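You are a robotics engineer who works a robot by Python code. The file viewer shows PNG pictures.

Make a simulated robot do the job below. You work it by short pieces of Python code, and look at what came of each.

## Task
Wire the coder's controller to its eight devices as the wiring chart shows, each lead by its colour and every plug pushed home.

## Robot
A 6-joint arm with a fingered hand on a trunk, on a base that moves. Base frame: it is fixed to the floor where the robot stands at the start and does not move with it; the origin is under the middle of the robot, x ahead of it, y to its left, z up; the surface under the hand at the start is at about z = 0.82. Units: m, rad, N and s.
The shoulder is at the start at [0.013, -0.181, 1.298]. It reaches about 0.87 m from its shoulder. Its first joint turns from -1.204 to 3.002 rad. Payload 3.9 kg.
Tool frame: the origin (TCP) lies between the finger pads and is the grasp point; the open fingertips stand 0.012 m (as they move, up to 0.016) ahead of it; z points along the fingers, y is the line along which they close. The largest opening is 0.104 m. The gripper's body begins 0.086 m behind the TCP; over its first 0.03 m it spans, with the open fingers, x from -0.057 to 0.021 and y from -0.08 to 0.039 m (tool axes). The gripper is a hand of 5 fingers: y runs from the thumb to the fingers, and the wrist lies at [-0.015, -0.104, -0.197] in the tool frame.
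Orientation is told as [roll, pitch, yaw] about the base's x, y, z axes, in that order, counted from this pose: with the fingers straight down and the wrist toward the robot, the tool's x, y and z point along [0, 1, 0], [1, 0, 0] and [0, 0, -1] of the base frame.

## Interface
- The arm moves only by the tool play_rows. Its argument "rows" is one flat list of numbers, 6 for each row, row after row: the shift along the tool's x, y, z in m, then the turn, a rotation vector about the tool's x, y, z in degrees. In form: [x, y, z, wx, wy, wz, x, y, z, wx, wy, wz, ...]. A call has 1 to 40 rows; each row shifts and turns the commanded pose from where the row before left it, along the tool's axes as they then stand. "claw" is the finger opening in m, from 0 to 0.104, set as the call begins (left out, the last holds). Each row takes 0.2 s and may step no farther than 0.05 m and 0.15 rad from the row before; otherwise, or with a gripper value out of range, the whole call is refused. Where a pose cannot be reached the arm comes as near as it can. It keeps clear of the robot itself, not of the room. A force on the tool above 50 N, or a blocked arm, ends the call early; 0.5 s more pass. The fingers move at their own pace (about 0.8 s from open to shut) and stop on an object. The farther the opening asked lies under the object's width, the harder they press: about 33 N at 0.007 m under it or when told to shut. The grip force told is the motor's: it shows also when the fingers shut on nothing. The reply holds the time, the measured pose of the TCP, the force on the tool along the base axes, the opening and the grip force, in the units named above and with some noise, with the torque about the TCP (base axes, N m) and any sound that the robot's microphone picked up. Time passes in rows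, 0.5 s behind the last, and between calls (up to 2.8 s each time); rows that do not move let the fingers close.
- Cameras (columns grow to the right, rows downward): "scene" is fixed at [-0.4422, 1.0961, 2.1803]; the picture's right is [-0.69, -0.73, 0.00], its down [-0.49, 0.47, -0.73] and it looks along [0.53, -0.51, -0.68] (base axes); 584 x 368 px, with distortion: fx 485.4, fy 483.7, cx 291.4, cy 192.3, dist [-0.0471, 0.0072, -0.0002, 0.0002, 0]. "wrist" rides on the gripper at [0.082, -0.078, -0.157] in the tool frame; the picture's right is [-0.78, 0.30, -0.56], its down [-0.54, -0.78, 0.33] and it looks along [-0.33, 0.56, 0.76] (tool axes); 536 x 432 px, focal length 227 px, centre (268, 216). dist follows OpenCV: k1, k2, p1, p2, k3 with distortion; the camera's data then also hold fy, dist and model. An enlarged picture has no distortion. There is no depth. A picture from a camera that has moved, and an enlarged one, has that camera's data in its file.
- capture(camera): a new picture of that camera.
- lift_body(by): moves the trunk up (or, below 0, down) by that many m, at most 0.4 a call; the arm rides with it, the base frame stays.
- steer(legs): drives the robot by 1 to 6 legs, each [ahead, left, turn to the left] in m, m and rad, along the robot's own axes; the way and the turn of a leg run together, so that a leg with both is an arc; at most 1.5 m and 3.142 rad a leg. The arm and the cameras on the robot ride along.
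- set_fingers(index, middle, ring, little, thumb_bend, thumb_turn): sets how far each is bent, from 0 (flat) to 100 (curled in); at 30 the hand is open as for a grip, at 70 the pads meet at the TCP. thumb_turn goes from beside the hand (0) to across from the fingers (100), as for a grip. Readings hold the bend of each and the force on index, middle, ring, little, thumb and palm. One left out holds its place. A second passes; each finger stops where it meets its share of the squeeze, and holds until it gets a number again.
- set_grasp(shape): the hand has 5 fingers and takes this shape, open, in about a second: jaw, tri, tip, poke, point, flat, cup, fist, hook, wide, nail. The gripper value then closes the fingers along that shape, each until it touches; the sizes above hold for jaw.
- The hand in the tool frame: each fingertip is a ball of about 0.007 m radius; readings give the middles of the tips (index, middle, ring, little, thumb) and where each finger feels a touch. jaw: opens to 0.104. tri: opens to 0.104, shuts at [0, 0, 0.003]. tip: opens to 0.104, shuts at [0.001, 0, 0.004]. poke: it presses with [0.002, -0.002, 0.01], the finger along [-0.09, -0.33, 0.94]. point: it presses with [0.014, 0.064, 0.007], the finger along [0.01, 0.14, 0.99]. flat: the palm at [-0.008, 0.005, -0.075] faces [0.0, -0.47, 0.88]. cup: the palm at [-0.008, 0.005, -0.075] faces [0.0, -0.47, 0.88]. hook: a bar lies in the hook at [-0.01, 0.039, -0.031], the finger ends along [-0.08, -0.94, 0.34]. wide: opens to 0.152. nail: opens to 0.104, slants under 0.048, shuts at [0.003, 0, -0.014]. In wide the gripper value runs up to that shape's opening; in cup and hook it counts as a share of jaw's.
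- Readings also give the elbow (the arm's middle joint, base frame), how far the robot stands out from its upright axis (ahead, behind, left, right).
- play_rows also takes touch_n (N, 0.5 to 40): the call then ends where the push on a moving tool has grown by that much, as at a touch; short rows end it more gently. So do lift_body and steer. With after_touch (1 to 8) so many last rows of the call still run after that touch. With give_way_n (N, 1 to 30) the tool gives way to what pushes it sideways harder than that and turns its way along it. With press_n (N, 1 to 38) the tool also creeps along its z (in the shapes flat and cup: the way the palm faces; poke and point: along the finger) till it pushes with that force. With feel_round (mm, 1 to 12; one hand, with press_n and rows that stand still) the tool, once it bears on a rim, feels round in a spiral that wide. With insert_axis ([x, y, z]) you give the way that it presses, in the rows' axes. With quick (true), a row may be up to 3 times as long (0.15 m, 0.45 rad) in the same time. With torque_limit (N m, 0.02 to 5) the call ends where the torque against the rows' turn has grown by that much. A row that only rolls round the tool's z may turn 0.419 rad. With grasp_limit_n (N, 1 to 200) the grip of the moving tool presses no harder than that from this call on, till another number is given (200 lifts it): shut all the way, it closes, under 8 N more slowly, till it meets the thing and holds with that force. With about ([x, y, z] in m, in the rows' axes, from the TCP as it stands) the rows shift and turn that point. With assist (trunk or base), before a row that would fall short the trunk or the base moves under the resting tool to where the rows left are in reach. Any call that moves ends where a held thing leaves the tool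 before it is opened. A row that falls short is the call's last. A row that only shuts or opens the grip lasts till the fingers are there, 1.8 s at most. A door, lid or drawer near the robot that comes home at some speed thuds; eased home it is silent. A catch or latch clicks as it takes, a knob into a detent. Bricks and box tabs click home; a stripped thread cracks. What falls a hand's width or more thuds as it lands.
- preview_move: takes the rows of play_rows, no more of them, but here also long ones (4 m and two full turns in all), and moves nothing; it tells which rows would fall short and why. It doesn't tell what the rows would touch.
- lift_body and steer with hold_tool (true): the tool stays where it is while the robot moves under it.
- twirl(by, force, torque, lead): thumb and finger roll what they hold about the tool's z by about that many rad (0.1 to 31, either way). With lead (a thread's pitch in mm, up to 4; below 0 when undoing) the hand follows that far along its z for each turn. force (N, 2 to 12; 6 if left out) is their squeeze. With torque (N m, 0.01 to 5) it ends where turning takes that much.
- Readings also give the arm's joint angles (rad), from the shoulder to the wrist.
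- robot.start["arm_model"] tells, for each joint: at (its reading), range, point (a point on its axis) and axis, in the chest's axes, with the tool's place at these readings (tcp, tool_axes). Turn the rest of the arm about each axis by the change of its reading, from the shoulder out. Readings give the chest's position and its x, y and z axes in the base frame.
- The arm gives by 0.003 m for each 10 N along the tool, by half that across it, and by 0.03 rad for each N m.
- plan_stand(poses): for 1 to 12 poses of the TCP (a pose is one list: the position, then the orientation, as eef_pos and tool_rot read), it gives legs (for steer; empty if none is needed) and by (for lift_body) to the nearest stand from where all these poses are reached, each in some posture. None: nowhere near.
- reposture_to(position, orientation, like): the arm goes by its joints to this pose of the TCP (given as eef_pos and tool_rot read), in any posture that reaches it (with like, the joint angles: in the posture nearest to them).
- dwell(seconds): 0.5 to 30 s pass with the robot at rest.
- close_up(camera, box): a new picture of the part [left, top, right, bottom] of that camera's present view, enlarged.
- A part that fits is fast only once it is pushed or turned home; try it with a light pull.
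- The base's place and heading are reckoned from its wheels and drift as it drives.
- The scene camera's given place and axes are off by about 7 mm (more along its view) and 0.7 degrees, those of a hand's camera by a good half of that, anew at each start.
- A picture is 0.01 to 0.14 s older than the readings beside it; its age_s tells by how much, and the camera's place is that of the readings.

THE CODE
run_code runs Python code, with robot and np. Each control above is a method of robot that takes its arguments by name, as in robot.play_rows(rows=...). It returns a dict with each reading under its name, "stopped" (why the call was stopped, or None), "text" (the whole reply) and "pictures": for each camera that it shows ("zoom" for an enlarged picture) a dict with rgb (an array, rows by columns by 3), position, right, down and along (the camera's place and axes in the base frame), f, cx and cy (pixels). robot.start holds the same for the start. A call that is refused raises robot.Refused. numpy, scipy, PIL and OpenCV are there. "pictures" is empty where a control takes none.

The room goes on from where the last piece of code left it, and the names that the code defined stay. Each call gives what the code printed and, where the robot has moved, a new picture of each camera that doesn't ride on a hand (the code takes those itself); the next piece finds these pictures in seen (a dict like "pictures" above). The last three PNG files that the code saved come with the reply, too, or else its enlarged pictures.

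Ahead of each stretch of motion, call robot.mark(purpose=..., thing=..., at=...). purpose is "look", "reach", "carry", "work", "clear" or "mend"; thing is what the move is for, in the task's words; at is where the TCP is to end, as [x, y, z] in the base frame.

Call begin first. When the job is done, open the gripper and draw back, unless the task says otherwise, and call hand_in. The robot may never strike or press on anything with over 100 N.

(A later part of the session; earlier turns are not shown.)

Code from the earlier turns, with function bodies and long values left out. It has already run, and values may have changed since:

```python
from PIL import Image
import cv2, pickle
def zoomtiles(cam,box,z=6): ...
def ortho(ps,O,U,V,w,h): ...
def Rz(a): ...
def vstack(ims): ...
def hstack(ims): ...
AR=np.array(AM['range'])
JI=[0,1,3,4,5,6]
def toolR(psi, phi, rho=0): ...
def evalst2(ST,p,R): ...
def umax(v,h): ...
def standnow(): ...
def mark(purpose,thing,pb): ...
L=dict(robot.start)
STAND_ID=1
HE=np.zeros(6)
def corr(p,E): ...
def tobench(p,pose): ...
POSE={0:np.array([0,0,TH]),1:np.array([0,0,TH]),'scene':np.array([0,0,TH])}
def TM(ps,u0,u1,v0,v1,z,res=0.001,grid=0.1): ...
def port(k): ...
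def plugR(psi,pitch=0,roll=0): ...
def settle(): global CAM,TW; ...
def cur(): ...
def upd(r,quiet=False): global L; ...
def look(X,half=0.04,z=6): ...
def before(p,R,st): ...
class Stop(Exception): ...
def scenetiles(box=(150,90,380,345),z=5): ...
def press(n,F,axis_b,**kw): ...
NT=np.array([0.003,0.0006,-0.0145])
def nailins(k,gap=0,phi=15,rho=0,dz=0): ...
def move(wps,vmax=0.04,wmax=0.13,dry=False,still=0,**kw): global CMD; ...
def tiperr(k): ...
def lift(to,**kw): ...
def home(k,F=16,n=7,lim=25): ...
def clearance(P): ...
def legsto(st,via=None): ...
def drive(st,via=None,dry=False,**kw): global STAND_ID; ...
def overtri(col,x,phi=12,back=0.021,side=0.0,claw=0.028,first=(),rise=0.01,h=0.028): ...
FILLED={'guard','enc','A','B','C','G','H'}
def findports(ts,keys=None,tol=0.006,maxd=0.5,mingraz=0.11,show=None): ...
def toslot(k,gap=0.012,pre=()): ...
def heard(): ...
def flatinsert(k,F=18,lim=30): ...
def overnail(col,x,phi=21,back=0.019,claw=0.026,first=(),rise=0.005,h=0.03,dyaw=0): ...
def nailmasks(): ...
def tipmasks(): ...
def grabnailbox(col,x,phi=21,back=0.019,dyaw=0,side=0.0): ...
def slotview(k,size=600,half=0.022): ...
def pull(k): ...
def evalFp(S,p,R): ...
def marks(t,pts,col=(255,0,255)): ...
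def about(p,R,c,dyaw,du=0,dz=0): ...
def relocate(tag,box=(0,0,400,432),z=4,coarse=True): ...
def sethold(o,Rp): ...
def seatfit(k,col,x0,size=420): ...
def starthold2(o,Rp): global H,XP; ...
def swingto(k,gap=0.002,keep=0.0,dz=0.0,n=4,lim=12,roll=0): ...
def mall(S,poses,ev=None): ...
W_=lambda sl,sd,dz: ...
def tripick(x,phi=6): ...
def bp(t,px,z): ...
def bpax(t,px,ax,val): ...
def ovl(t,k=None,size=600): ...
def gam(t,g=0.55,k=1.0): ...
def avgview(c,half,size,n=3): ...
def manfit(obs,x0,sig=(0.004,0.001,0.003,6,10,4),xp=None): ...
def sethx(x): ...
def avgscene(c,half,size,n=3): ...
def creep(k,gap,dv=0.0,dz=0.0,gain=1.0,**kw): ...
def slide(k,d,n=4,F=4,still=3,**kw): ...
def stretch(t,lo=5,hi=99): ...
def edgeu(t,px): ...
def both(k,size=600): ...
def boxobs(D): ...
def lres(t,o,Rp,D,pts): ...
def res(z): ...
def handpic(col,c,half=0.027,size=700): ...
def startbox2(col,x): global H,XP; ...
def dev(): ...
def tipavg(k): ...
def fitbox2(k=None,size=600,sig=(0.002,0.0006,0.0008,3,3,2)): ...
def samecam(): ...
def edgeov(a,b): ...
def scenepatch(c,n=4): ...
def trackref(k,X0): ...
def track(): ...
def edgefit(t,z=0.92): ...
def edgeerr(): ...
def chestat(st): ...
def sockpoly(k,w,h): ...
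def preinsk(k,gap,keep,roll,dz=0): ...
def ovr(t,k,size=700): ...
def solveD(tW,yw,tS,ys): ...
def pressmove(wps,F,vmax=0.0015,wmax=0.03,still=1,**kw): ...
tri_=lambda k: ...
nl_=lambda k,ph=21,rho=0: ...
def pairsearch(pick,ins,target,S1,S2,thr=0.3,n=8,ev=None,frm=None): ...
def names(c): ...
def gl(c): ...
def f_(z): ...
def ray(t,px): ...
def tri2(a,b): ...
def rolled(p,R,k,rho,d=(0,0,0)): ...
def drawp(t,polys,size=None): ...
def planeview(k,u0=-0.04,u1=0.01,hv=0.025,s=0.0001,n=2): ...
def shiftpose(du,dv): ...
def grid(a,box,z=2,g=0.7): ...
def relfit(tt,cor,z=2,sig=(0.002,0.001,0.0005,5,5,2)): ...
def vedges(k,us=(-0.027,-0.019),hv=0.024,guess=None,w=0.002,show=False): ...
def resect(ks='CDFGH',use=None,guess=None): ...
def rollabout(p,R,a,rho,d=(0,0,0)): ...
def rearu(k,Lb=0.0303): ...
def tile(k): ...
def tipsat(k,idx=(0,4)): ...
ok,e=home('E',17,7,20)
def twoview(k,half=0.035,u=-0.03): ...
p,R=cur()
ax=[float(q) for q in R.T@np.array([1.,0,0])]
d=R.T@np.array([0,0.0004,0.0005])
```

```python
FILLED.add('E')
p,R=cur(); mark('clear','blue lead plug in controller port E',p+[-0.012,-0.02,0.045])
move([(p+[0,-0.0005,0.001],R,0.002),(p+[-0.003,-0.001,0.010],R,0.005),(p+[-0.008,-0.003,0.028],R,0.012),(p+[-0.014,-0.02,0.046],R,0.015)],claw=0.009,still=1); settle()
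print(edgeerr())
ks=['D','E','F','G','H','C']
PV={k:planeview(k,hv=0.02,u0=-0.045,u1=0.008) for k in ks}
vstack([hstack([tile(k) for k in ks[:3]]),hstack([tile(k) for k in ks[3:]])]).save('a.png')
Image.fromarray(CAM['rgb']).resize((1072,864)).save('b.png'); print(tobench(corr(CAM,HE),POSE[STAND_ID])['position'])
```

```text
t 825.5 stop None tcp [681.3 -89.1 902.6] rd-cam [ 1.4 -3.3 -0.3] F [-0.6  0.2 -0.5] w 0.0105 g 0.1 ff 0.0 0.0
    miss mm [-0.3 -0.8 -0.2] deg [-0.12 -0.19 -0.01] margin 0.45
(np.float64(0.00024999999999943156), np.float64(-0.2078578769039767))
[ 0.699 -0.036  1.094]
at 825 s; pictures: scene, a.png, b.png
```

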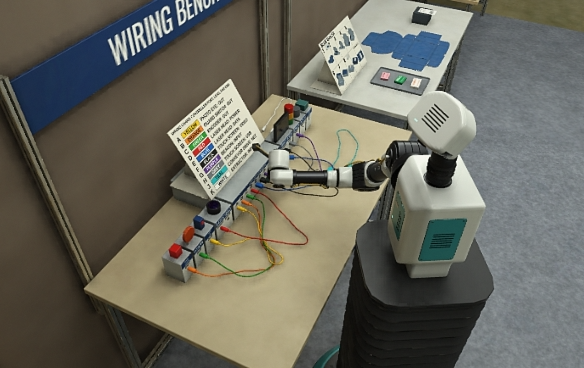

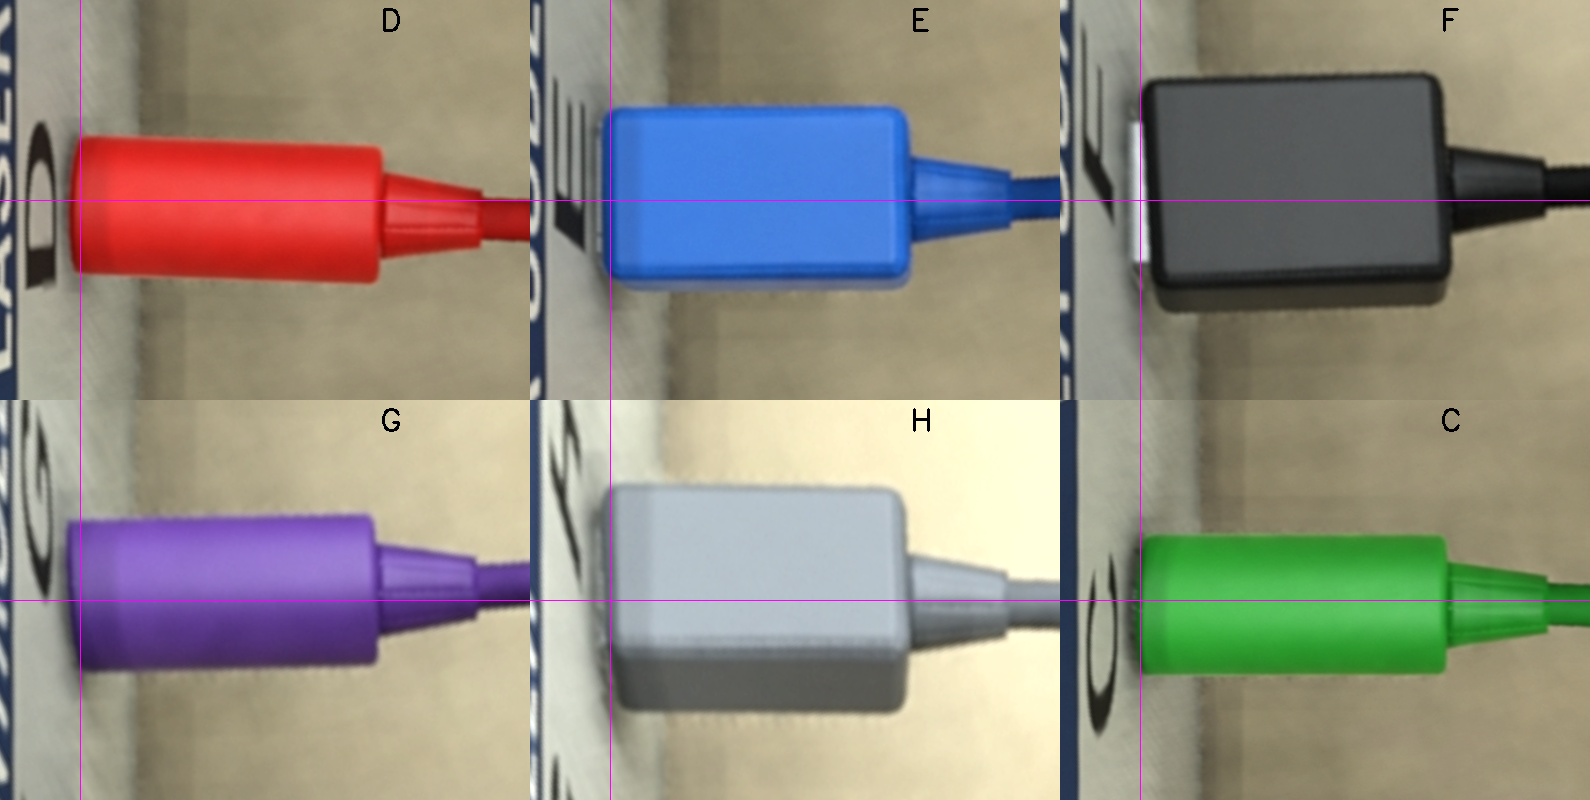

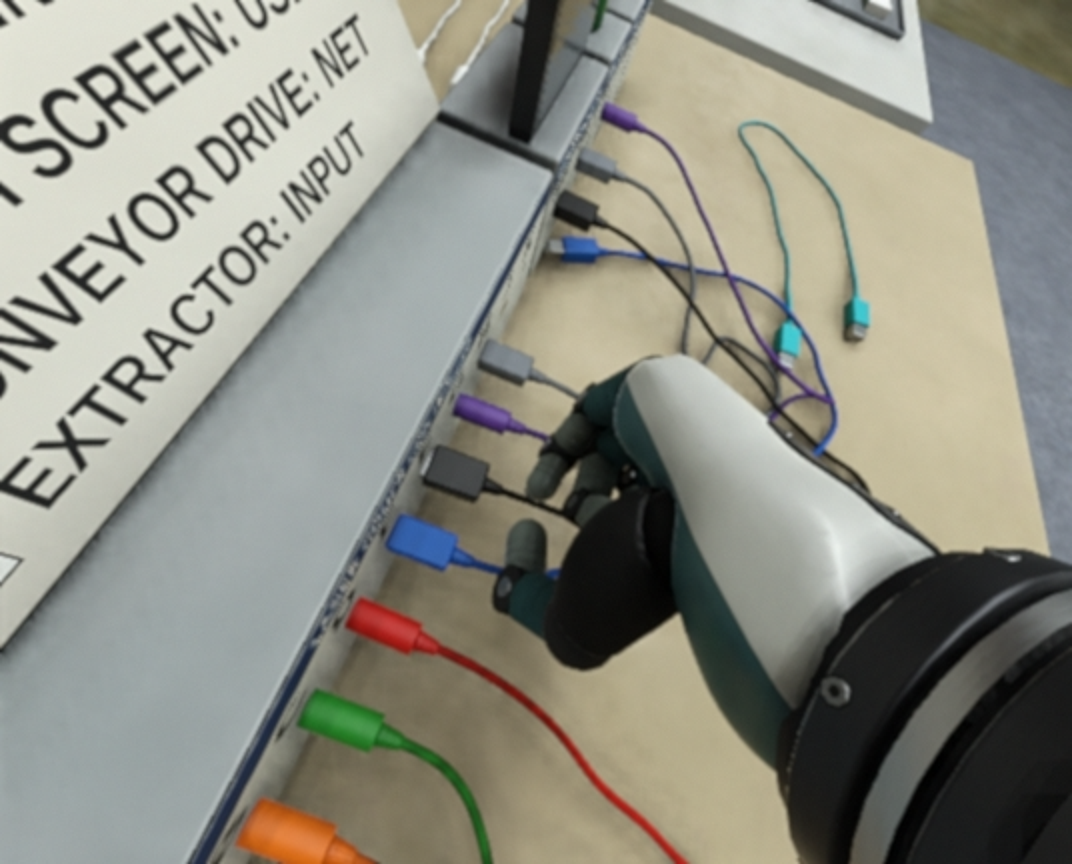

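```python
pn,Rn_=nailins('F',0.0225,21,7.5); pn=pn+[0,-0.0012,0]; mark('mend','black lead plug in controller port F',pn+[0.003,0,0])
move([(pn+[-0.002,0,0.024],Rn_,0.015),(pn+[0,0,0.0125],Rn_,0.008)],claw=0.0068,still=1); settle()
tipsat('F'); print(edgeerr())
def sleeve(k,u=-0.036):
    P=port(k); s_=0.0001; hv=0.012; o=P+[u+0.002,-hv,0]
    im=np.mean([ortho([look(P+[-0.03,0,0],z=5)],o+[0.035,-0.008,0],np.array([-s_,0,0]),np.array([0,s_,0]),600,400) for _ in range(2)],0).astype(np.uint8); im=np.ascontiguousarray(np.clip(im*1.3,0,255).astype(np.uint8))
    p,R=cur()
    for i in (0,4):
        X=p+R@np.array(L['fingertips'][i])-(o+[0.035,-0.008,0]); cv2.circle(im,(int(-X[0]/s_),int(X[1]/s_)),70,(255,0,255),1)
    cv2.line(im,(0,200),(600,200),(255,255,0),1); return Image.fromarray(im).resize((900,600))
sleeve('F').save('a.png')
```

```text
t 827.0 stop None tcp [ 696.5 -107.4  868.8] rd-cam [ 1.3 -1.5  2.7] F [-1.2  0.4  0.2] w 0.0067 g 0.1 ff 0.0 0.1
    miss mm [-1.4 -0.2 -0.9] deg [-0.01  0.24  0.2 ] margin 0.47
   tips - socket [array([-41. , -11.5,  10.7]), array([-40.8,  10.3,  14.7])] [0.0, 0.0, 0.0, 0.0, 0.1, 0.0] [74.0, 93.0, 95.0, 96.0, 50.0, 100.0]
(np.float64(-0.000800000000000523), np.float64(-0.1403641695426947))
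at 827 s; pictures: scene, a.png
```

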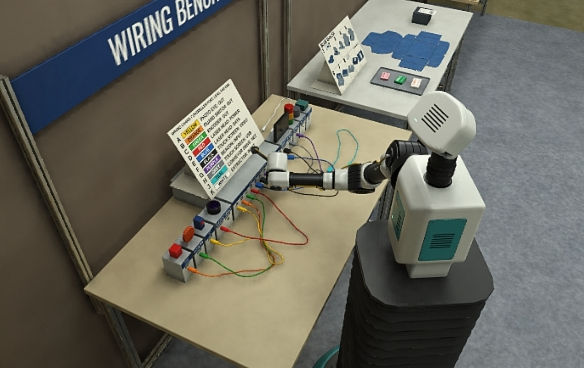

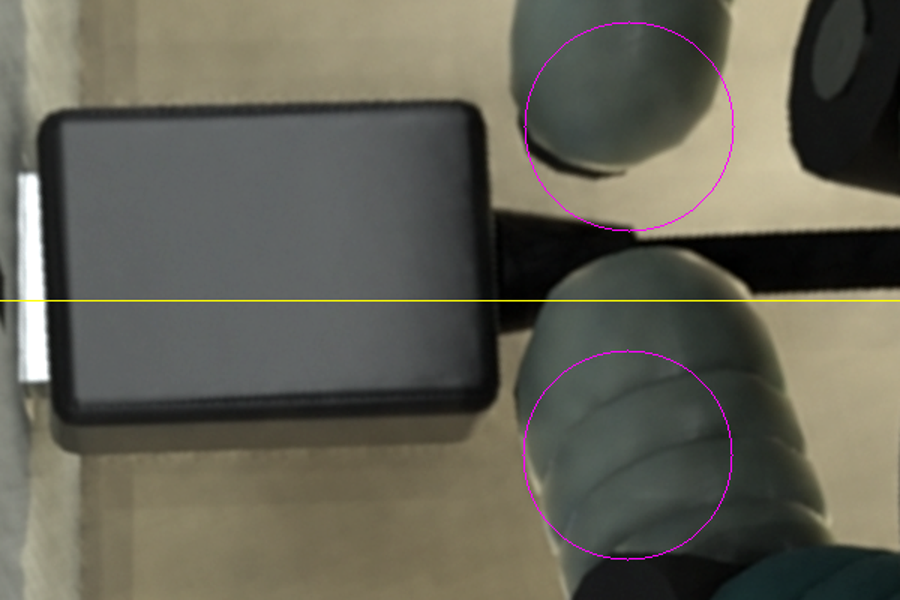

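```python
p,R=cur()
move([(p+[0.0005,-0.0015,-0.004],R,0.004),(p+[0.001,-0.0015,-0.0112],R,0.003)]); tipsat('F')
upd(robot.play_rows(rows=[0.]*6*2,claw=0.0,grasp_limit_n=8)); tipsat('F')
tW=twoview('F')
```

```text
t 828.3 stop None tcp [ 698.3 -108.2  861.2] rd-cam [ 0.4 -2.3 -0.2] F [-2.5  1.6  3.3] w 0.007 g 0.1 ff 3.9 1.7
    ['touch: [[-0.0005, 0.0337, -0.0202], -, -, -, [0.0069, -0.0059, -0.0078]]']
    miss mm [0.8 0.7 3.6] deg [-0.12  0.01  0.04] margin 0.60
   tips - socket [array([-38.4, -11.3,   3.3]), array([-39.1,   9.6,   7.1])] [3.9, 0.0, 0.1, 0.2, 1.7, 0.1] [74.0, 93.0, 95.0, 96.0, 50.0, 100.0]
t 829.2 stop None tcp [ 697.  -110.6  859.3] rd-cam [ 1.7 -1.5 -0.3] F [-1.7 -1.6  0.5] w 0.0 g 7.0 ff 3.0 0.0
    ['mean force: [-2.03, -0.88, 1.81]', 'touch: [[0.0076, 0.0026, -0.011], -, -, -, -]']
   tips - socket [array([-39.6,  -8.8,   2.2]), array([-41. ,   2.6,   4.6])] [3.0, 0.1, 0.0, 0.1, 0.0, 0.0] [76.0, 93.0, 95.0, 96.0, 50.0, 100.0]
at 829 s; pictures: scene, a.png
```

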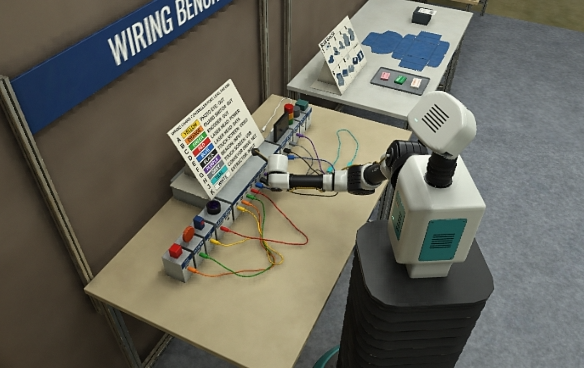

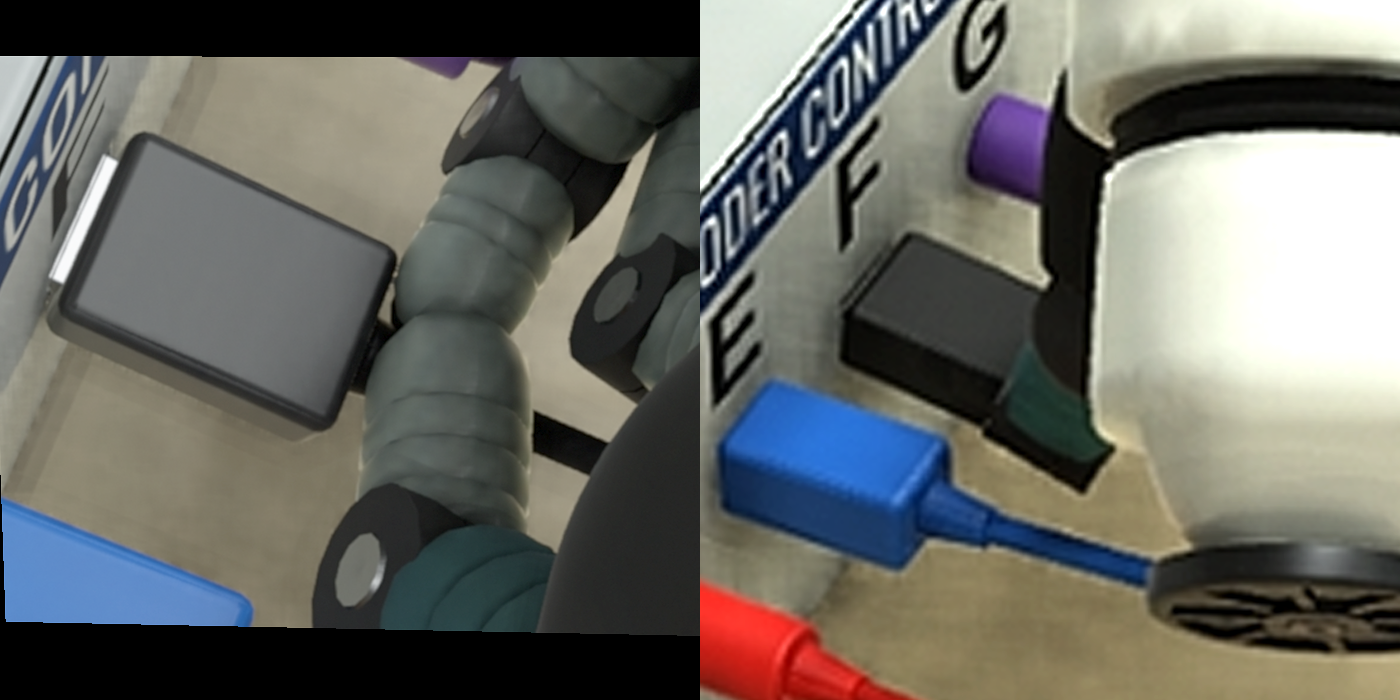

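```python
p,R=cur(); ax=[float(q) for q in R.T@np.array([1.,0,0])]
d=R.T@np.array([0,0.0008,0.001]); r=upd(robot.play_rows(rows=[0.]*6+(list(map(float,d))+[0.,0.,0.])*3+[0.]*6*4,press_n=17,insert_axis=ax,claw=0.0,grasp_limit_n=14)); tipsat('F')
tW=twoview('F')
```

```text
t 831.2 stop None tcp [ 697.3 -110.8  861.3] rd-cam [ 2.4 -0.3  0.2] F [-19.1  -3.6   3.6] w 0.0 g 14.1 ff 42.0 0.0
    ['mean force: [-14.52, -7.99, 2.78]', 'touch: [[0.0058, -0.001, -0.0104], -, -, -, -]']
   tips - socket [array([-38.6,  -8.6,   5.5]), array([-41.9,   1.8,   7.3])] [42.0, 0.0, 0.0, 0.0, 0.0, 0.0] [77.0, 100.0, 100.0, 100.0, 52.0, 100.0]
at 831 s; pictures: scene, a.png
```

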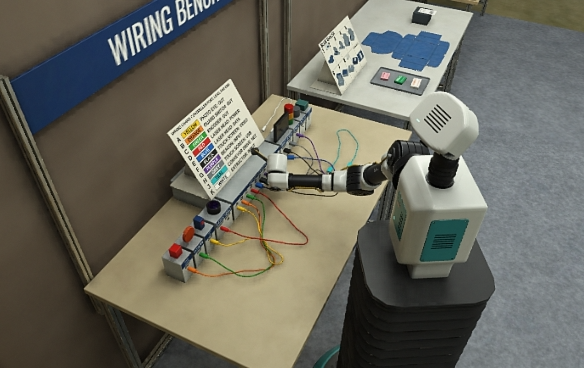

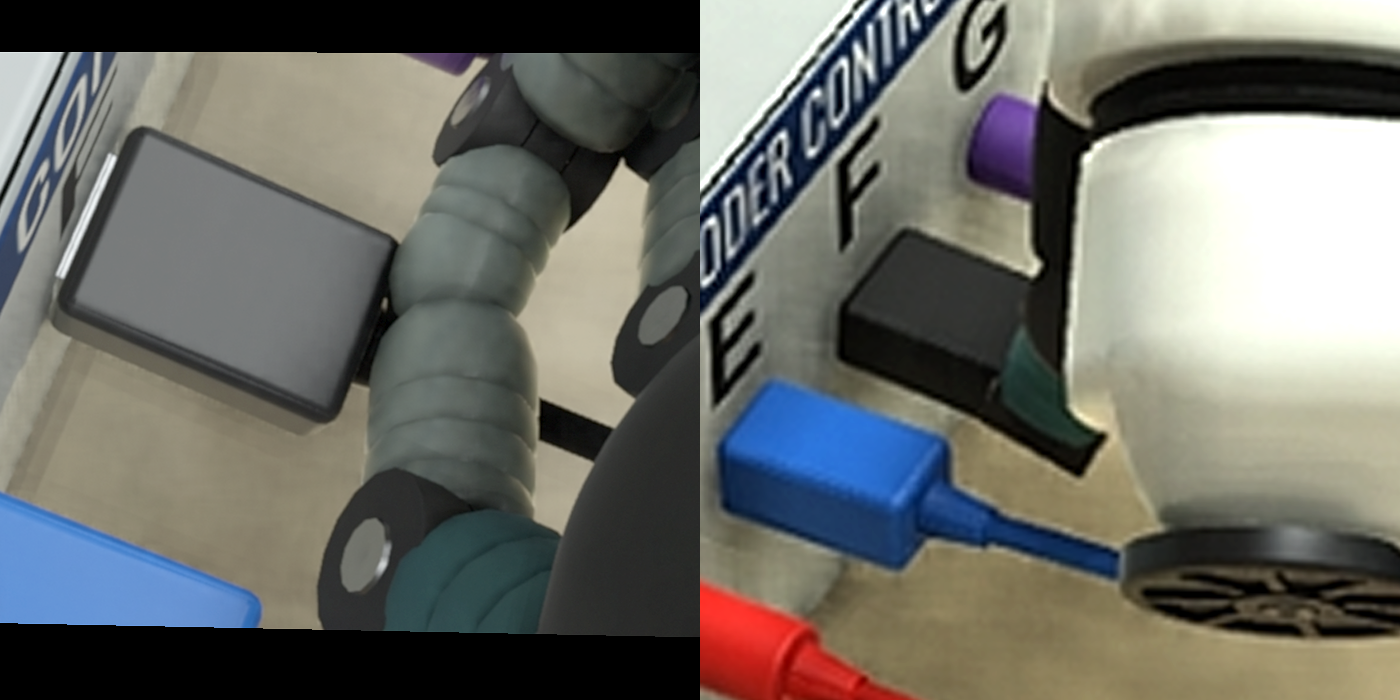

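```python
p,R=cur(); mark('clear','black lead plug in controller port F',p+[-0.014,0,0.02])
move([(p+[-0.006,0.0005,0.0005],R,0.003),(p+[-0.011,0.001,0.006],R,0.005),(p+[-0.016,0.001,0.020],R,0.01)],still=1); settle()
print(edgeerr())
ks=['E','F','G','H']
PV={k:planeview(k,hv=0.02,u0=-0.045,u1=0.008) for k in ks}
vstack([hstack([tile(k) for k in ks[:2]]),hstack([tile(k) for k in ks[2:]])]).save('a.png')
Image.fromarray(stretch(avgscene(port('F')+[-0.012,0,0],0.045,800,n=3),1,99.5)['rgb']).save('b.png'); print(tobench(corr(CAM,HE),POSE[STAND_ID])['position'])
```

```text
t 833.0 stop None tcp [ 690.1 -105.7  882.4] rd-cam [ 0.8 -2.2 -0.2] F [0.4 0.5 0.2] w 0.0 g 14.5 ff 0.0 0.1
    miss mm [8.8 4.1 1.1] deg [ 0.14 -0.16  0.33] margin 0.54
(np.float64(0.00024999999999943156), np.float64(-0.16970867779822854))
[ 0.709 -0.054  1.074]
at 833 s; pictures: scene, a.png, b.png
```

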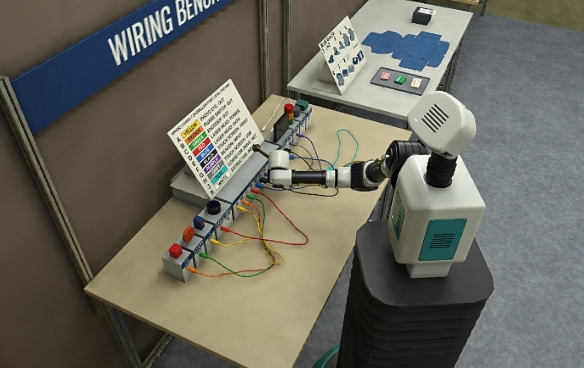

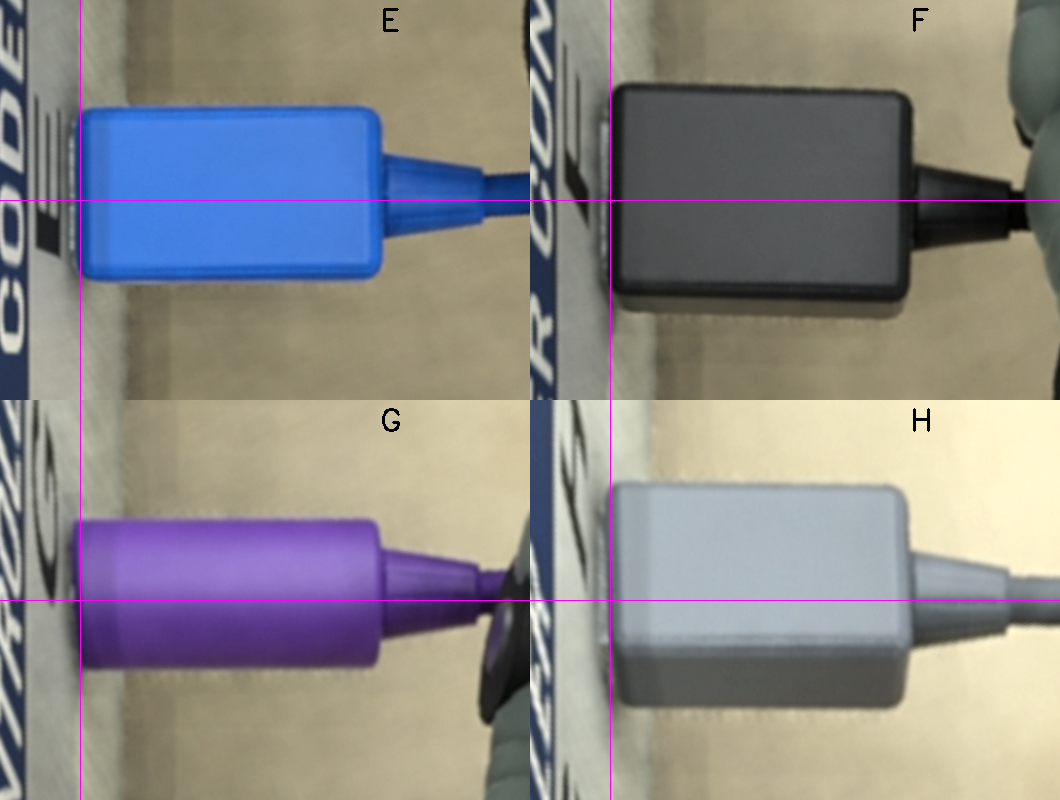

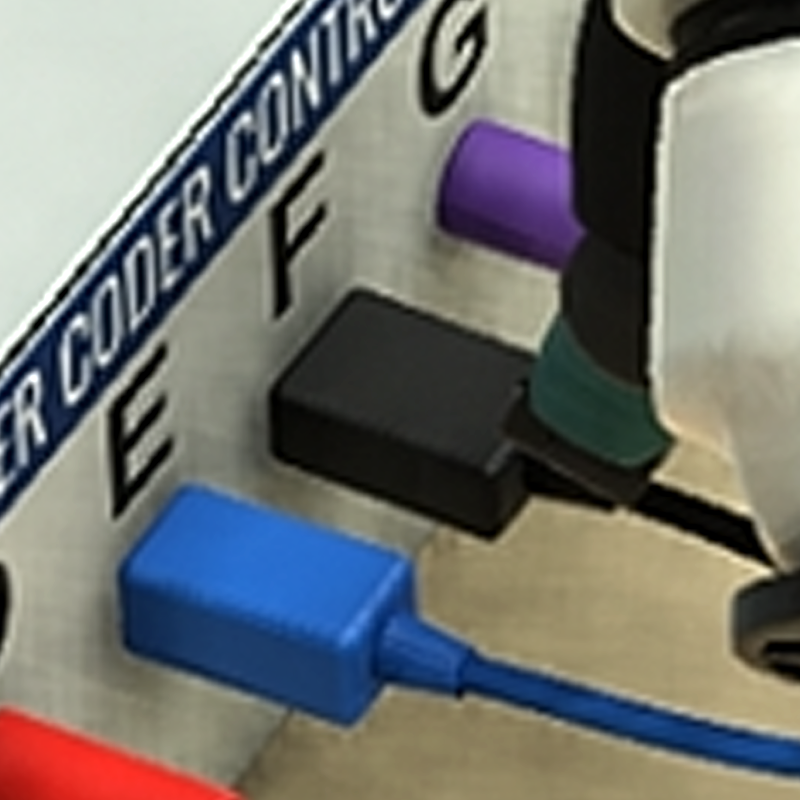

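```python
q=robot.close_up(camera='wrist',box=[260,20,470,230])['pictures']['zoom']; Image.fromarray(q['rgb']).resize((1000,int(1000*q['rgb'].shape[0]/q['rgb'].shape[1]))).save('a.png')
q=robot.close_up(camera='scene',box=[270,115,370,205])['pictures']['zoom']; Image.fromarray(q['rgb']).resize((1100,int(1100*q['rgb'].shape[0]/q['rgb'].shape[1]))).save('b.png')
```

```text
at 833 s; pictures: a.png, b.png
```

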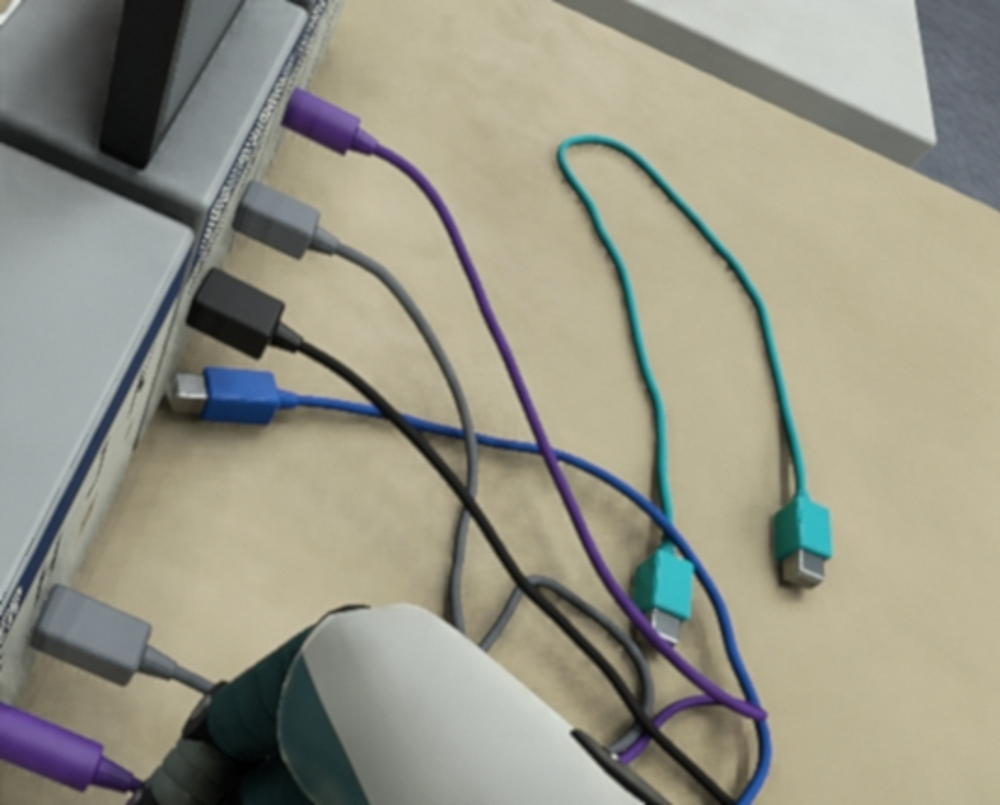

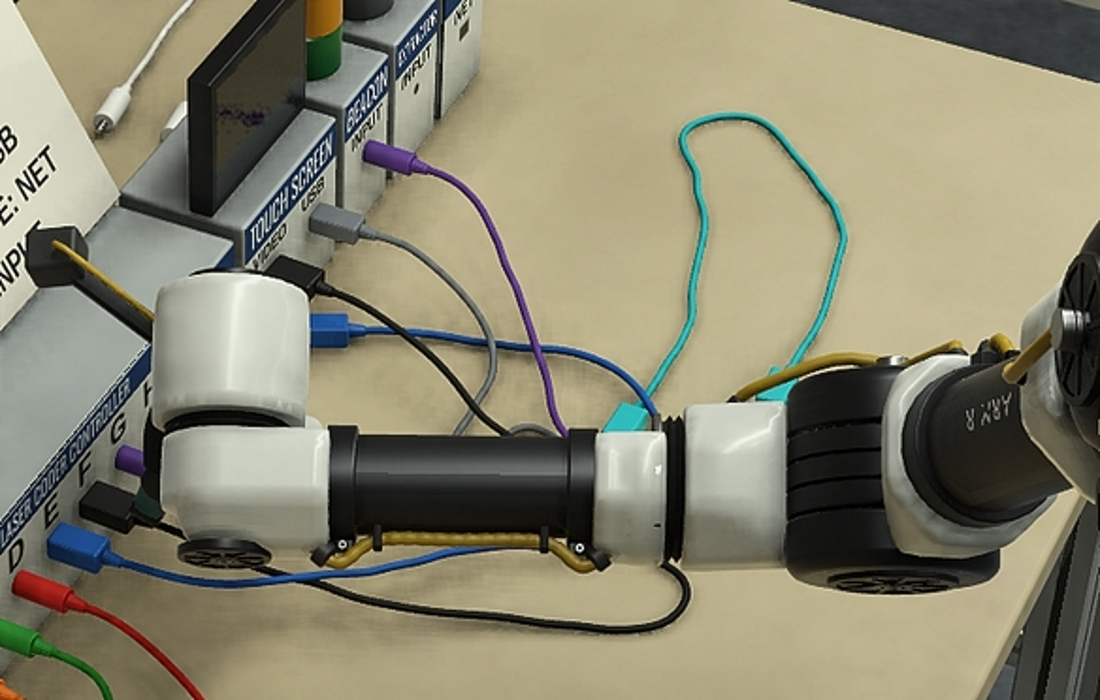

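```python
tsW=[tobench(corr(q_,HE),POSE[STAND_ID]) for q_ in zoomtiles('wrist',(260,20,470,260),5)]; W_A=tsW
S_A=scenetiles(box=(250,110,380,215),z=5)
im1=TM(tsW,0.36,0.75,-0.52,-0.12,0.83,res=0.0005,grid=0.05); im2=TM(S_A,0.36,0.75,-0.52,-0.12,0.83,res=0.0005,grid=0.05)
hstack([Image.fromarray(np.array(im1)),Image.fromarray(np.array(im2))]).save('a.png')
s=standnow()
for lf in (0.026,-0.02,-0.07):
  S=[(s[0],s[1],s[2],lf)]
  for psi in (0,30,60,90):
    print(lf,psi,[float(mall(S,[(np.array(P),toolR(psi,15))],evalst2)[0].round(2)) for P in ((0.53,-0.40,0.82),(0.47,-0.35,0.83),(0.38,-0.37,0.87),(0.40,-0.25,1.02),(0.45,-0.05,1.0),(0.36,-0.03,0.85),(0.5,-0.03,0.815))])
```

```text
0.026 0 [0.34, -1.0, -1.0, -1.0, -1.0, 0.14, 0.32]
0.026 30 [0.06, -1.0, -1.0, -1.0, -1.0, 0.23, 0.54]
0.026 60 [0.08, -1.0, -1.0, -1.0, -1.0, -1.0, 0.43]
0.026 90 [-1.0, 0.04, -1.0, -1.0, -1.0, -1.0, 0.08]
-0.02 0 [-1.0, -1.0, -1.0, -1.0, -1.0, 0.17, 0.2]
-0.02 30 [-1.0, -1.0, -1.0, -1.0, -1.0, 0.12, 0.46]
-0.02 60 [-0.07, -1.0, -1.0, -1.0, -1.0, -1.0, 0.04]
-0.02 90 [-1.0, -1.0, -1.0, -1.0, -1.0, -1.0, -1.0]
-0.07 0 [-1.0, -1.0, -1.0, -1.0, -1.0, -1.0, 0.05]
-0.07 30 [-1.0, -1.0, -1.0, -1.0, -1.0, -1.0, 0.14]
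-0.07 60 [-1.0, -1.0, -1.0, -1.0, -1.0, -1.0, -1.0]
-0.07 90 [-1.0, -1.0, -1.0, -1.0, -1.0, -1.0, -1.0]
at 833 s; pictures: a.png
```

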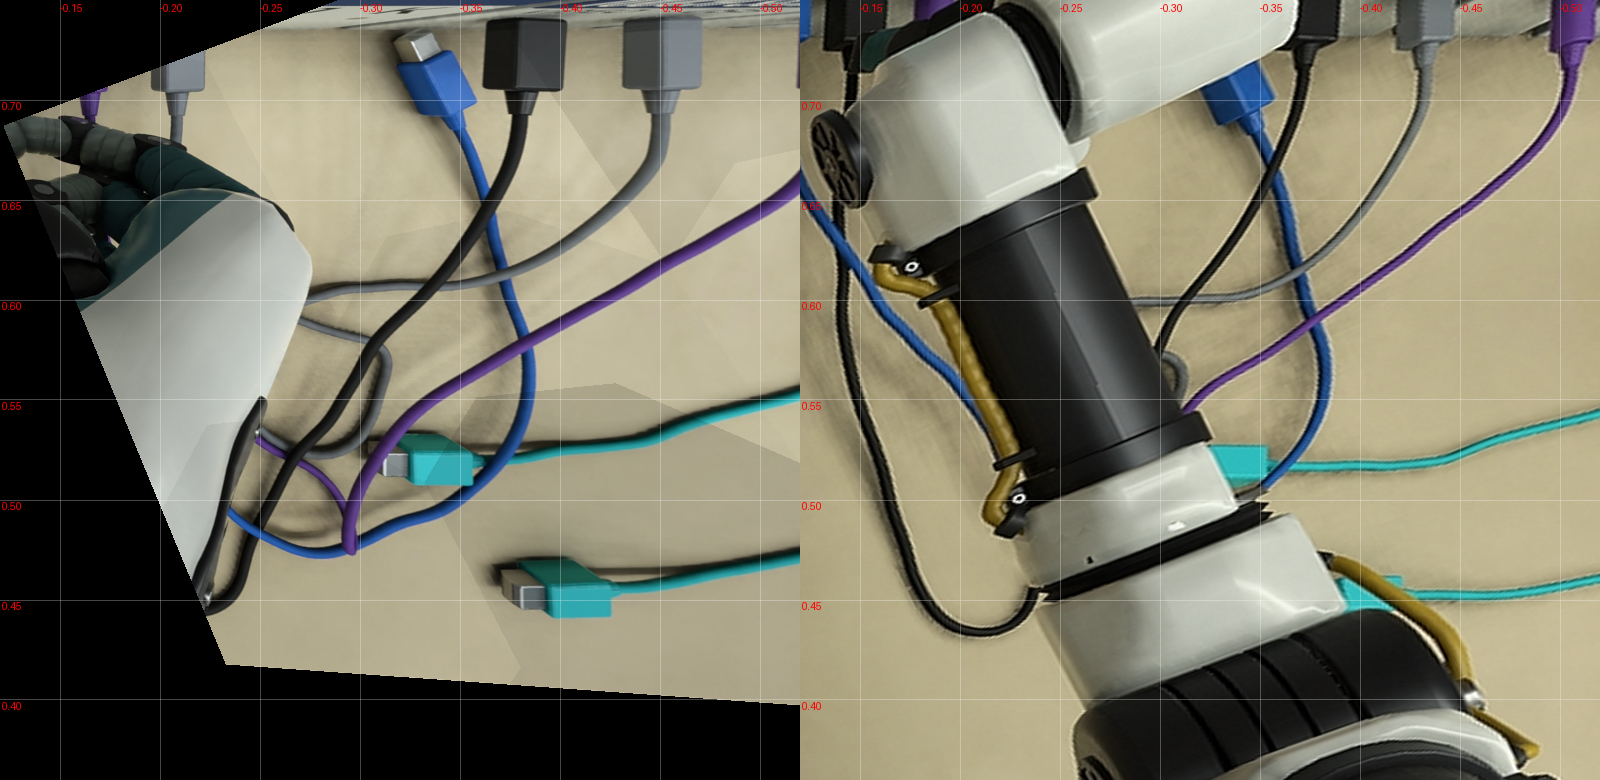

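```python
def np_(P,psi,phi=12): 
    R=toolR(psi,phi); return np.array(P)-R@NT,R
S=np.array([(u,v,h,lf) for u in np.arange(-0.24,0.05,0.04) for v in np.arange(-0.32,0.3,0.04) for h in (10,20,30,40,50) for lf in (0.05,)])
ps1=[np_((0.553,-0.385,0.827),0),np_((0.553,-0.385,0.87),0),np_((0.42,-0.37,0.90),0),np_((0.38,-0.30,1.0),0)]
ps2=[np_((0.43,-0.04,1.0),0),np_((0.33,-0.04,0.835),0),np_((0.49,-0.04,0.827),0,21)]
m1=mall(S,ps1,evalst2); m2=mall(S,ps2,evalst2)
for nm,m in (('both',np.minimum(m1,m2)),('draw',m1),('lay',m2)):
    print(nm)
    for j in np.argsort(-m)[:6]: print('  ',S[j].round(2),m1[j].round(2),m2[j].round(2))
```

```text
both
   [ 0.    0.12 10.    0.05] 0.07 -0.3
   [-0.08  0.04 20.    0.05] 0.01 -0.3
   [-0.12 -0.   30.    0.05] -0.04 -0.3
   [ 0.04  0.24 30.    0.05] -1.0 -1.0
   [ 0.04  0.24 40.    0.05] -1.0 -1.0
   [ 0.04  0.24 50.    0.05] -1.0 -1.0
draw
   [ 0.    0.12 10.    0.05] 0.07 -0.3
   [ 0.04  0.08 10.    0.05] 0.06 -1.0
   [-0.04  0.04 10.    0.05] 0.06 -1.0
   [ 0.    0.08 10.    0.05] 0.06 -1.0
   [-0.04  0.08 10.    0.05] 0.04 -1.0
   [ 0.    0.04 10.    0.05] 0.03 -1.0
lay
   [-0.16  0.28 20.    0.05] -1.0 0.18
   [-0.2   0.28 30.    0.05] -1.0 0.17
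   [-0.2   0.24 40.    0.05] -1.0 0.17
   [-0.24  0.16 50.    0.05] -1.0 0.14
   [-0.2   0.24 30.    0.05] -1.0 0.13
   [-0.16  0.24 20.    0.05] -1.0 0.11
at 833 s; pictures: none, as the robot has not moved
```

```python
print(AR[JI].round(2))
def np_(P,psi,phi=12,rho=0): 
    R=toolR(psi,phi,rho); return np.array(P)-R@NT,R
S=np.array([(u,v,h,lf) for u in np.arange(-0.28,0.05,0.04) for v in np.arange(-0.32,0.4,0.04) for h in (0,15,30,45) for lf in (0.055,)])
for phi1,phi2,rho in ((12,12,0),(20,30,0),(20,45,0),(30,45,0),(30,60,0),(20,30,15),(20,45,15),(20,45,-15)):
    ps1=[np_((0.553,-0.385,0.827),0,phi1),np_((0.42,-0.37,0.90),0,(phi1+phi2)/2,rho/2),np_((0.38,-0.30,0.99),0,phi2,rho)]
    ps2=[np_((0.43,-0.04,0.99),0,phi2,rho),np_((0.33,-0.04,0.835),0,phi1),np_((0.49,-0.04,0.827),0,21)]
    m1=mall(S,ps1,evalst2); m2=mall(S,ps2,evalst2); print(phi1,phi2,rho)
    for nm,m in (('both',np.minimum(m1,m2)),('draw',m1),('lay',m2)):
        j=m.argmax(); print('    ',nm,S[j].round(2),m1[j].round(2),m2[j].round(2))
```

```text
[[-1.15  2.97]
 [-0.4   2.57]
 [ 0.03  2.51]
 [-2.86  2.86]
 [-2.01  2.01]
 [-3.    3.  ]]
12 12 0
     both [-0.12 -0.   30.    0.06] -0.22 -0.3
     draw [0.04 0.12 0.   0.06] 0.2 -1.0
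     lay [-0.12  0.36 15.    0.06] -1.0 0.27
20 30 0
     both [-0.12 -0.08 30.    0.06] 0.18 -0.3
     draw [-0.04  0.04 15.    0.06] 0.35 -1.0
     lay [-0.12  0.36 15.    0.06] -1.0 0.39
20 45 0
     both [-0.12 -0.16 45.    0.06] 0.22 -0.3
     draw [-0.04  0.04 15.    0.06] 0.39 -1.0
     lay [-0.12  0.36 15.    0.06] -1.0 0.39
30 45 0
     both [-0.12 -0.16 45.    0.06] 0.19 -0.3
     draw [-0.04  0.04 15.    0.06] 0.39 -1.0
     lay [-0.12  0.36 15.    0.06] -1.0 0.39
30 60 0
     both [-0.12 -0.16 45.    0.06] 0.09 -0.3
     draw [0.   0.12 0.   0.06] 0.26 -1.0
     lay [-0.12  0.36 15.    0.06] -1.0 0.3
20 30 15
     both [-0.12 -0.08 30.    0.06] 0.21 -0.3
     draw [0.   0.08 0.   0.06] 0.3 -1.0
     lay [-0.12  0.36 15.    0.06] -1.0 0.39
20 45 15
     both [-0.12 -0.16 45.    0.06] 0.09 -0.3
     draw [-0.12 -0.08 30.    0.06] 0.33 -0.3
     lay [-0.12  0.36 15.    0.06] -1.0 0.39
20 45 -15
     both [-0.16 -0.04 45.    0.06] 0.04 -0.3
     draw [ 0.    0.08 15.    0.06] 0.44 -1.0
     lay [-0.16  0.28 30.    0.06] -1.0 0.5
at 833 s; pictures: none, as the robot has not moved
```

```python
S_B=scenetiles(box=(170,150,360,330),z=4)
Image.fromarray(np.array(TM(S_B,0.27,0.76,-0.30,0.50,0.825,res=0.0007,grid=0.05))).save('a.png')
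S=np.array([(min(u,umax(v,h)),v,h,lf) for u in (0.06,0.0,-0.04,-0.08) for v in np.arange(0.2,0.62,0.04) for h in (0,10,20,30,40) for lf in (0.055,0.02)])
ins=[nailins('data',g,21) for g in (0.0,0.06)]
mi=mall(S,ins,evalst2)
for (ub,vb) in ((0.42,-0.04),(0.40,0.12),(0.45,0.12)):
    ps2=[np_((ub+0.10,vb,0.98),0,40),np_((ub,vb,0.835),0,20),np_((ub+0.155,vb,0.827),0,21)]; m2=mall(S,ps2,evalst2); m=np.minimum(mi,m2)
    for j in np.argsort(-m)[:3]: print(ub,vb,S[j].round(3),mi[j].round(2),m2[j].round(2))
```

```text
0.42 -0.04 [ 0.    0.24 30.    0.02] 0.1 0.29
0.42 -0.04 [ 0.     0.2   40.     0.055] 0.09 0.14
0.42 -0.04 [ 0.041  0.2   40.     0.055] 0.07 0.13
0.4 0.12 [ 0.    0.4  30.    0.02] 0.41 0.28
0.4 0.12 [ 0.032  0.4   30.     0.02 ] 0.43 0.26
0.4 0.12 [ 0.015  0.44  20.     0.02 ] 0.25 0.28
0.45 0.12 [ 0.    0.4  30.    0.02] 0.41 0.32
0.45 0.12 [ 0.032  0.4   30.     0.055] 0.38 0.29
0.45 0.12 [ 0.032  0.4   30.     0.02 ] 0.43 0.29
at 833 s; pictures: a.png
```

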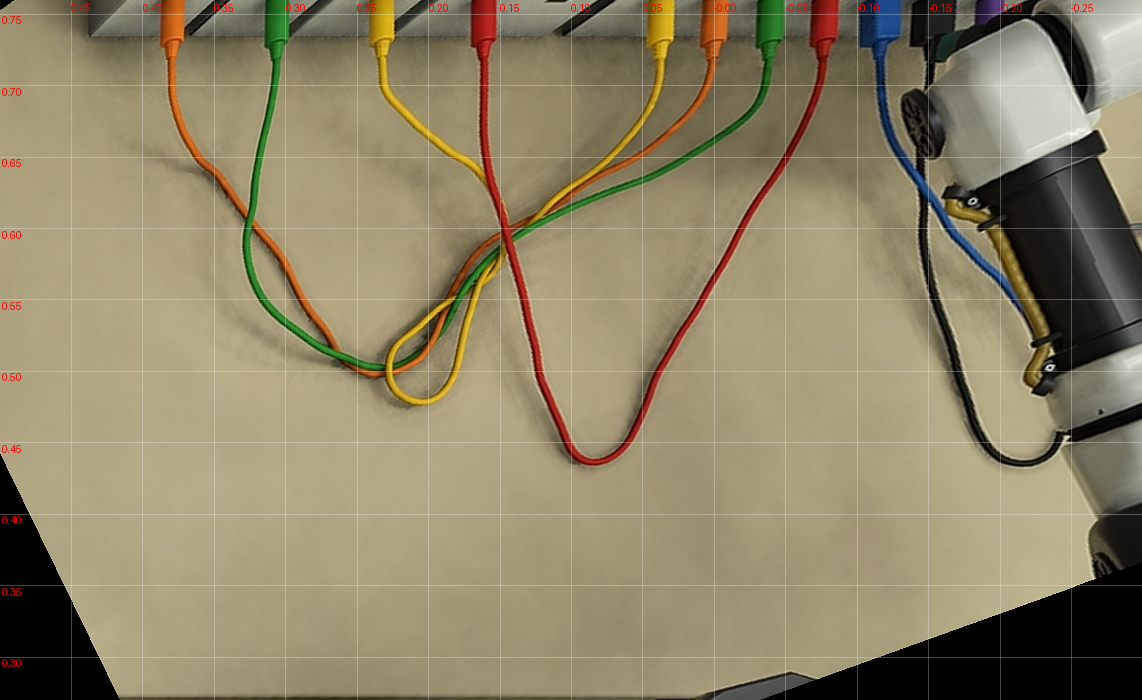

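```python
S=np.array([(u,v,h,0.055) for u in np.arange(-0.16,0.05,0.02) for v in np.arange(-0.2,0.2,0.03) for h in (10,15,20,25,30)])
ps1=[np_((0.553,-0.385,0.827),0,18),np_((0.553,-0.385,0.88),0,18),np_((0.42,-0.37,0.89),0,28),np_((0.38,-0.30,0.99),0,40)]
m1=mall(S,ps1,evalst2)
for h in (10,15,20,25,30):
    m=np.where(S[:,2]==h,m1,-2); j=m.argmax(); print(S[j].round(3),m[j].round(2))
```

```text
[-0.02   0.07  10.     0.055] 0.37
[-0.04   0.04  15.     0.055] 0.37
[-0.06   0.01  20.     0.055] 0.37
[-0.08  -0.02  25.     0.055] 0.38
[-0.1   -0.02  30.     0.055] 0.34
at 833 s; pictures: none, as the robot has not moved
```

```python
stD=(-0.08,-0.02,25)
ph,Rh=np_((0.54,-0.385,0.905),0,18); pb_,Rb_=before(ph,Rh,stD); print(pb_, mall([tuple(standnow())],[(pb_,Rb_)],evalst2))
mark('mend','blue lead, its free end under the other cords',np_((0.553,-0.385,0.827),0,18)[0])
p,R=cur(); s=standnow(); print(s)
move([(p+[-0.006,0,0.008],R,0.008),(pb_-[0,0,0.055-s[3]],Rb_,0.015)],claw=0.014)
lift(0.055)
drive(stD)
Image.fromarray(CAM['rgb']).resize((1072,864)).save('a.png')
```

```text
[ 0.691 -0.083  0.89 ] [0.495]
[ 0.044  0.233 29.323  0.026]
t 834.5 stop None tcp [690.7 -83.2 861.1] rd-cam [ 1.7 -3.   0.7] F [-0.5 -0.5  1. ] w 0.0142 g 0.0 ff 0.1 0.0
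    miss mm [-0.7  0.2 -0.2] deg [-0.08 -0.31 -0.17] margin 0.52
t 835.5 stop None tcp [689.9 -83.1 888. ] rd-cam [ 2.4 -2.6 -0.2] F [-0.3 -0.3 -0.2] w 0.0138 g 0.0 ff 0.0 0.0
   drive clearance 0.026 tcp u 0.540..0.690 end [ 0.54  -0.384  0.888]
Traceback (most recent call last):
  File "code445", line 7, in <module>
    drive(stD)
    ~~~~~^^^^^
  File "code83", line 22, in drive
    if not kw.get('hold_tool') and T[:,0].max()>0.68 and p[2]<1.05: raise Stop('tcp near devices')
                                                                    ^^^^^^^^^^^^^^^^^^^^^^^^^^^^^^
Stop: tcp near devices
at 836 s; pictures: scene
```

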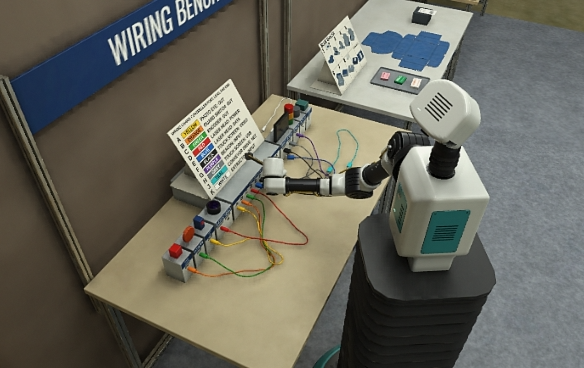

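```python
print(edgeerr())
ks=['D','E','F','G']
PV={k:planeview(k,hv=0.02,u0=-0.045,u1=0.008) for k in ks}
vstack([hstack([tile(k) for k in ks[:2]]),hstack([tile(k) for k in ks[2:]])]).save('a.png')
print(tobench(corr(CAM,HE),POSE[STAND_ID])['position']); tipsat('E')
```

```text
(np.float64(-0.0014500000000003865), np.float64(-0.15582551403572636))
[ 0.712 -0.005  1.07 ]
   tips - socket [array([-45. , -25.3,  31.2]), array([-48.2,   3.1,  32.6])] [0.0, 0.0, 0.1, 0.1, 0.0, 0.0] [73.0, 93.0, 95.0, 96.0, 50.0, 100.0]
at 836 s; pictures: a.png
```

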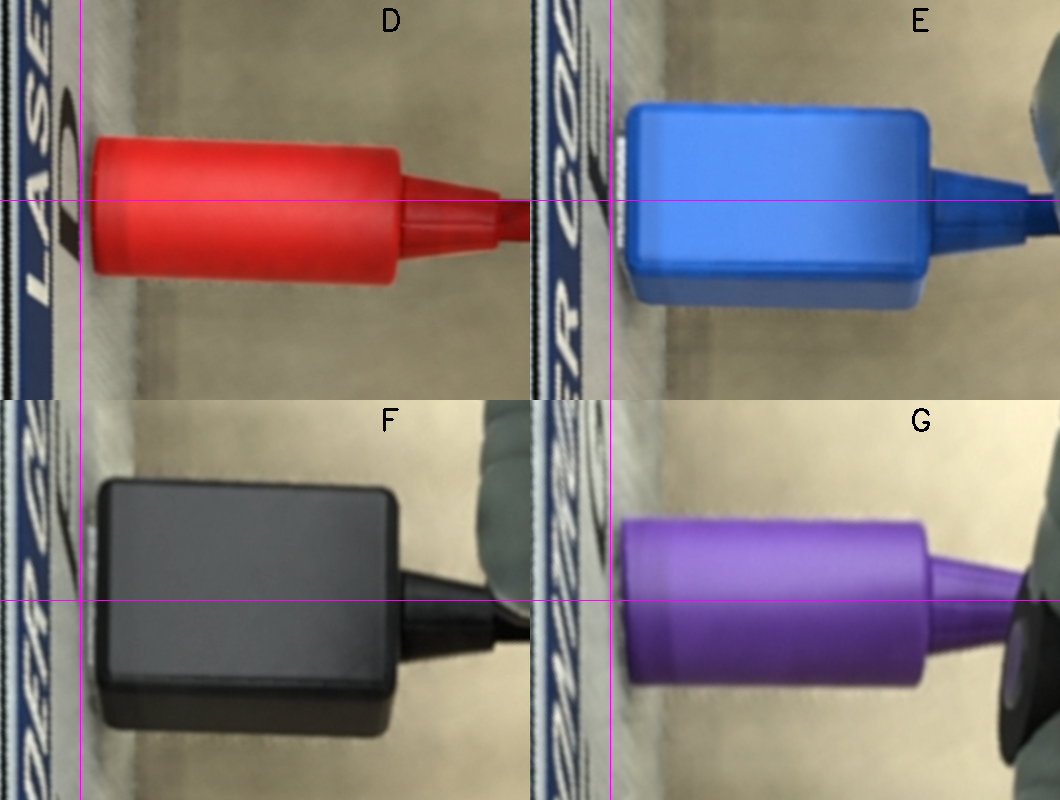

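```python
def drive2(st,via=None,**kw):
    global STAND_ID
    legs,P=legsto(st,via); c=clearance(P); s=standnow(); p,R=cur()
    T=np.array([Rz(np.radians(q[2]-s[2]))@(p-[s[0],s[1],0])+[q[0],q[1],0] for q in P])
    print('   drive clearance %.3f'%c.min(),'tcp u %.3f..%.3f'%(T[:,0].min(),T[:,0].max()),'end',T[-1].round(3))
    if c.min()<min(0.012,c[0]-0.001): raise Stop('clearance')
    if T[:,0].max()>max(0.68,p[0]+0.001) and p[2]<1.05: raise Stop('tcp near devices')
    r=upd(robot.steer(legs=legs,**kw)); POSE[STAND_ID+1]=POSE[STAND_ID].copy(); STAND_ID+=1; print('   stand',standnow().round(3))
    if r['stopped']: raise Stop(r['stopped'])
drive2(stD)
Image.fromarray(CAM['rgb']).resize((1072,864)).save('a.png')
```

```text
drive clearance 0.026 tcp u 0.540..0.690 end [ 0.54  -0.384  0.888]
t 838.6 stop None tcp [ 539.9 -389.6  889. ] rd-cam [ 1.3 -0.8  0.4] F [ 0.4 -0.2  0.2] w 0.0138 g 0.2 ff 0.1 0.1
   stand [-0.072 -0.022 24.51   0.055]
at 839 s; pictures: scene, a.png
```

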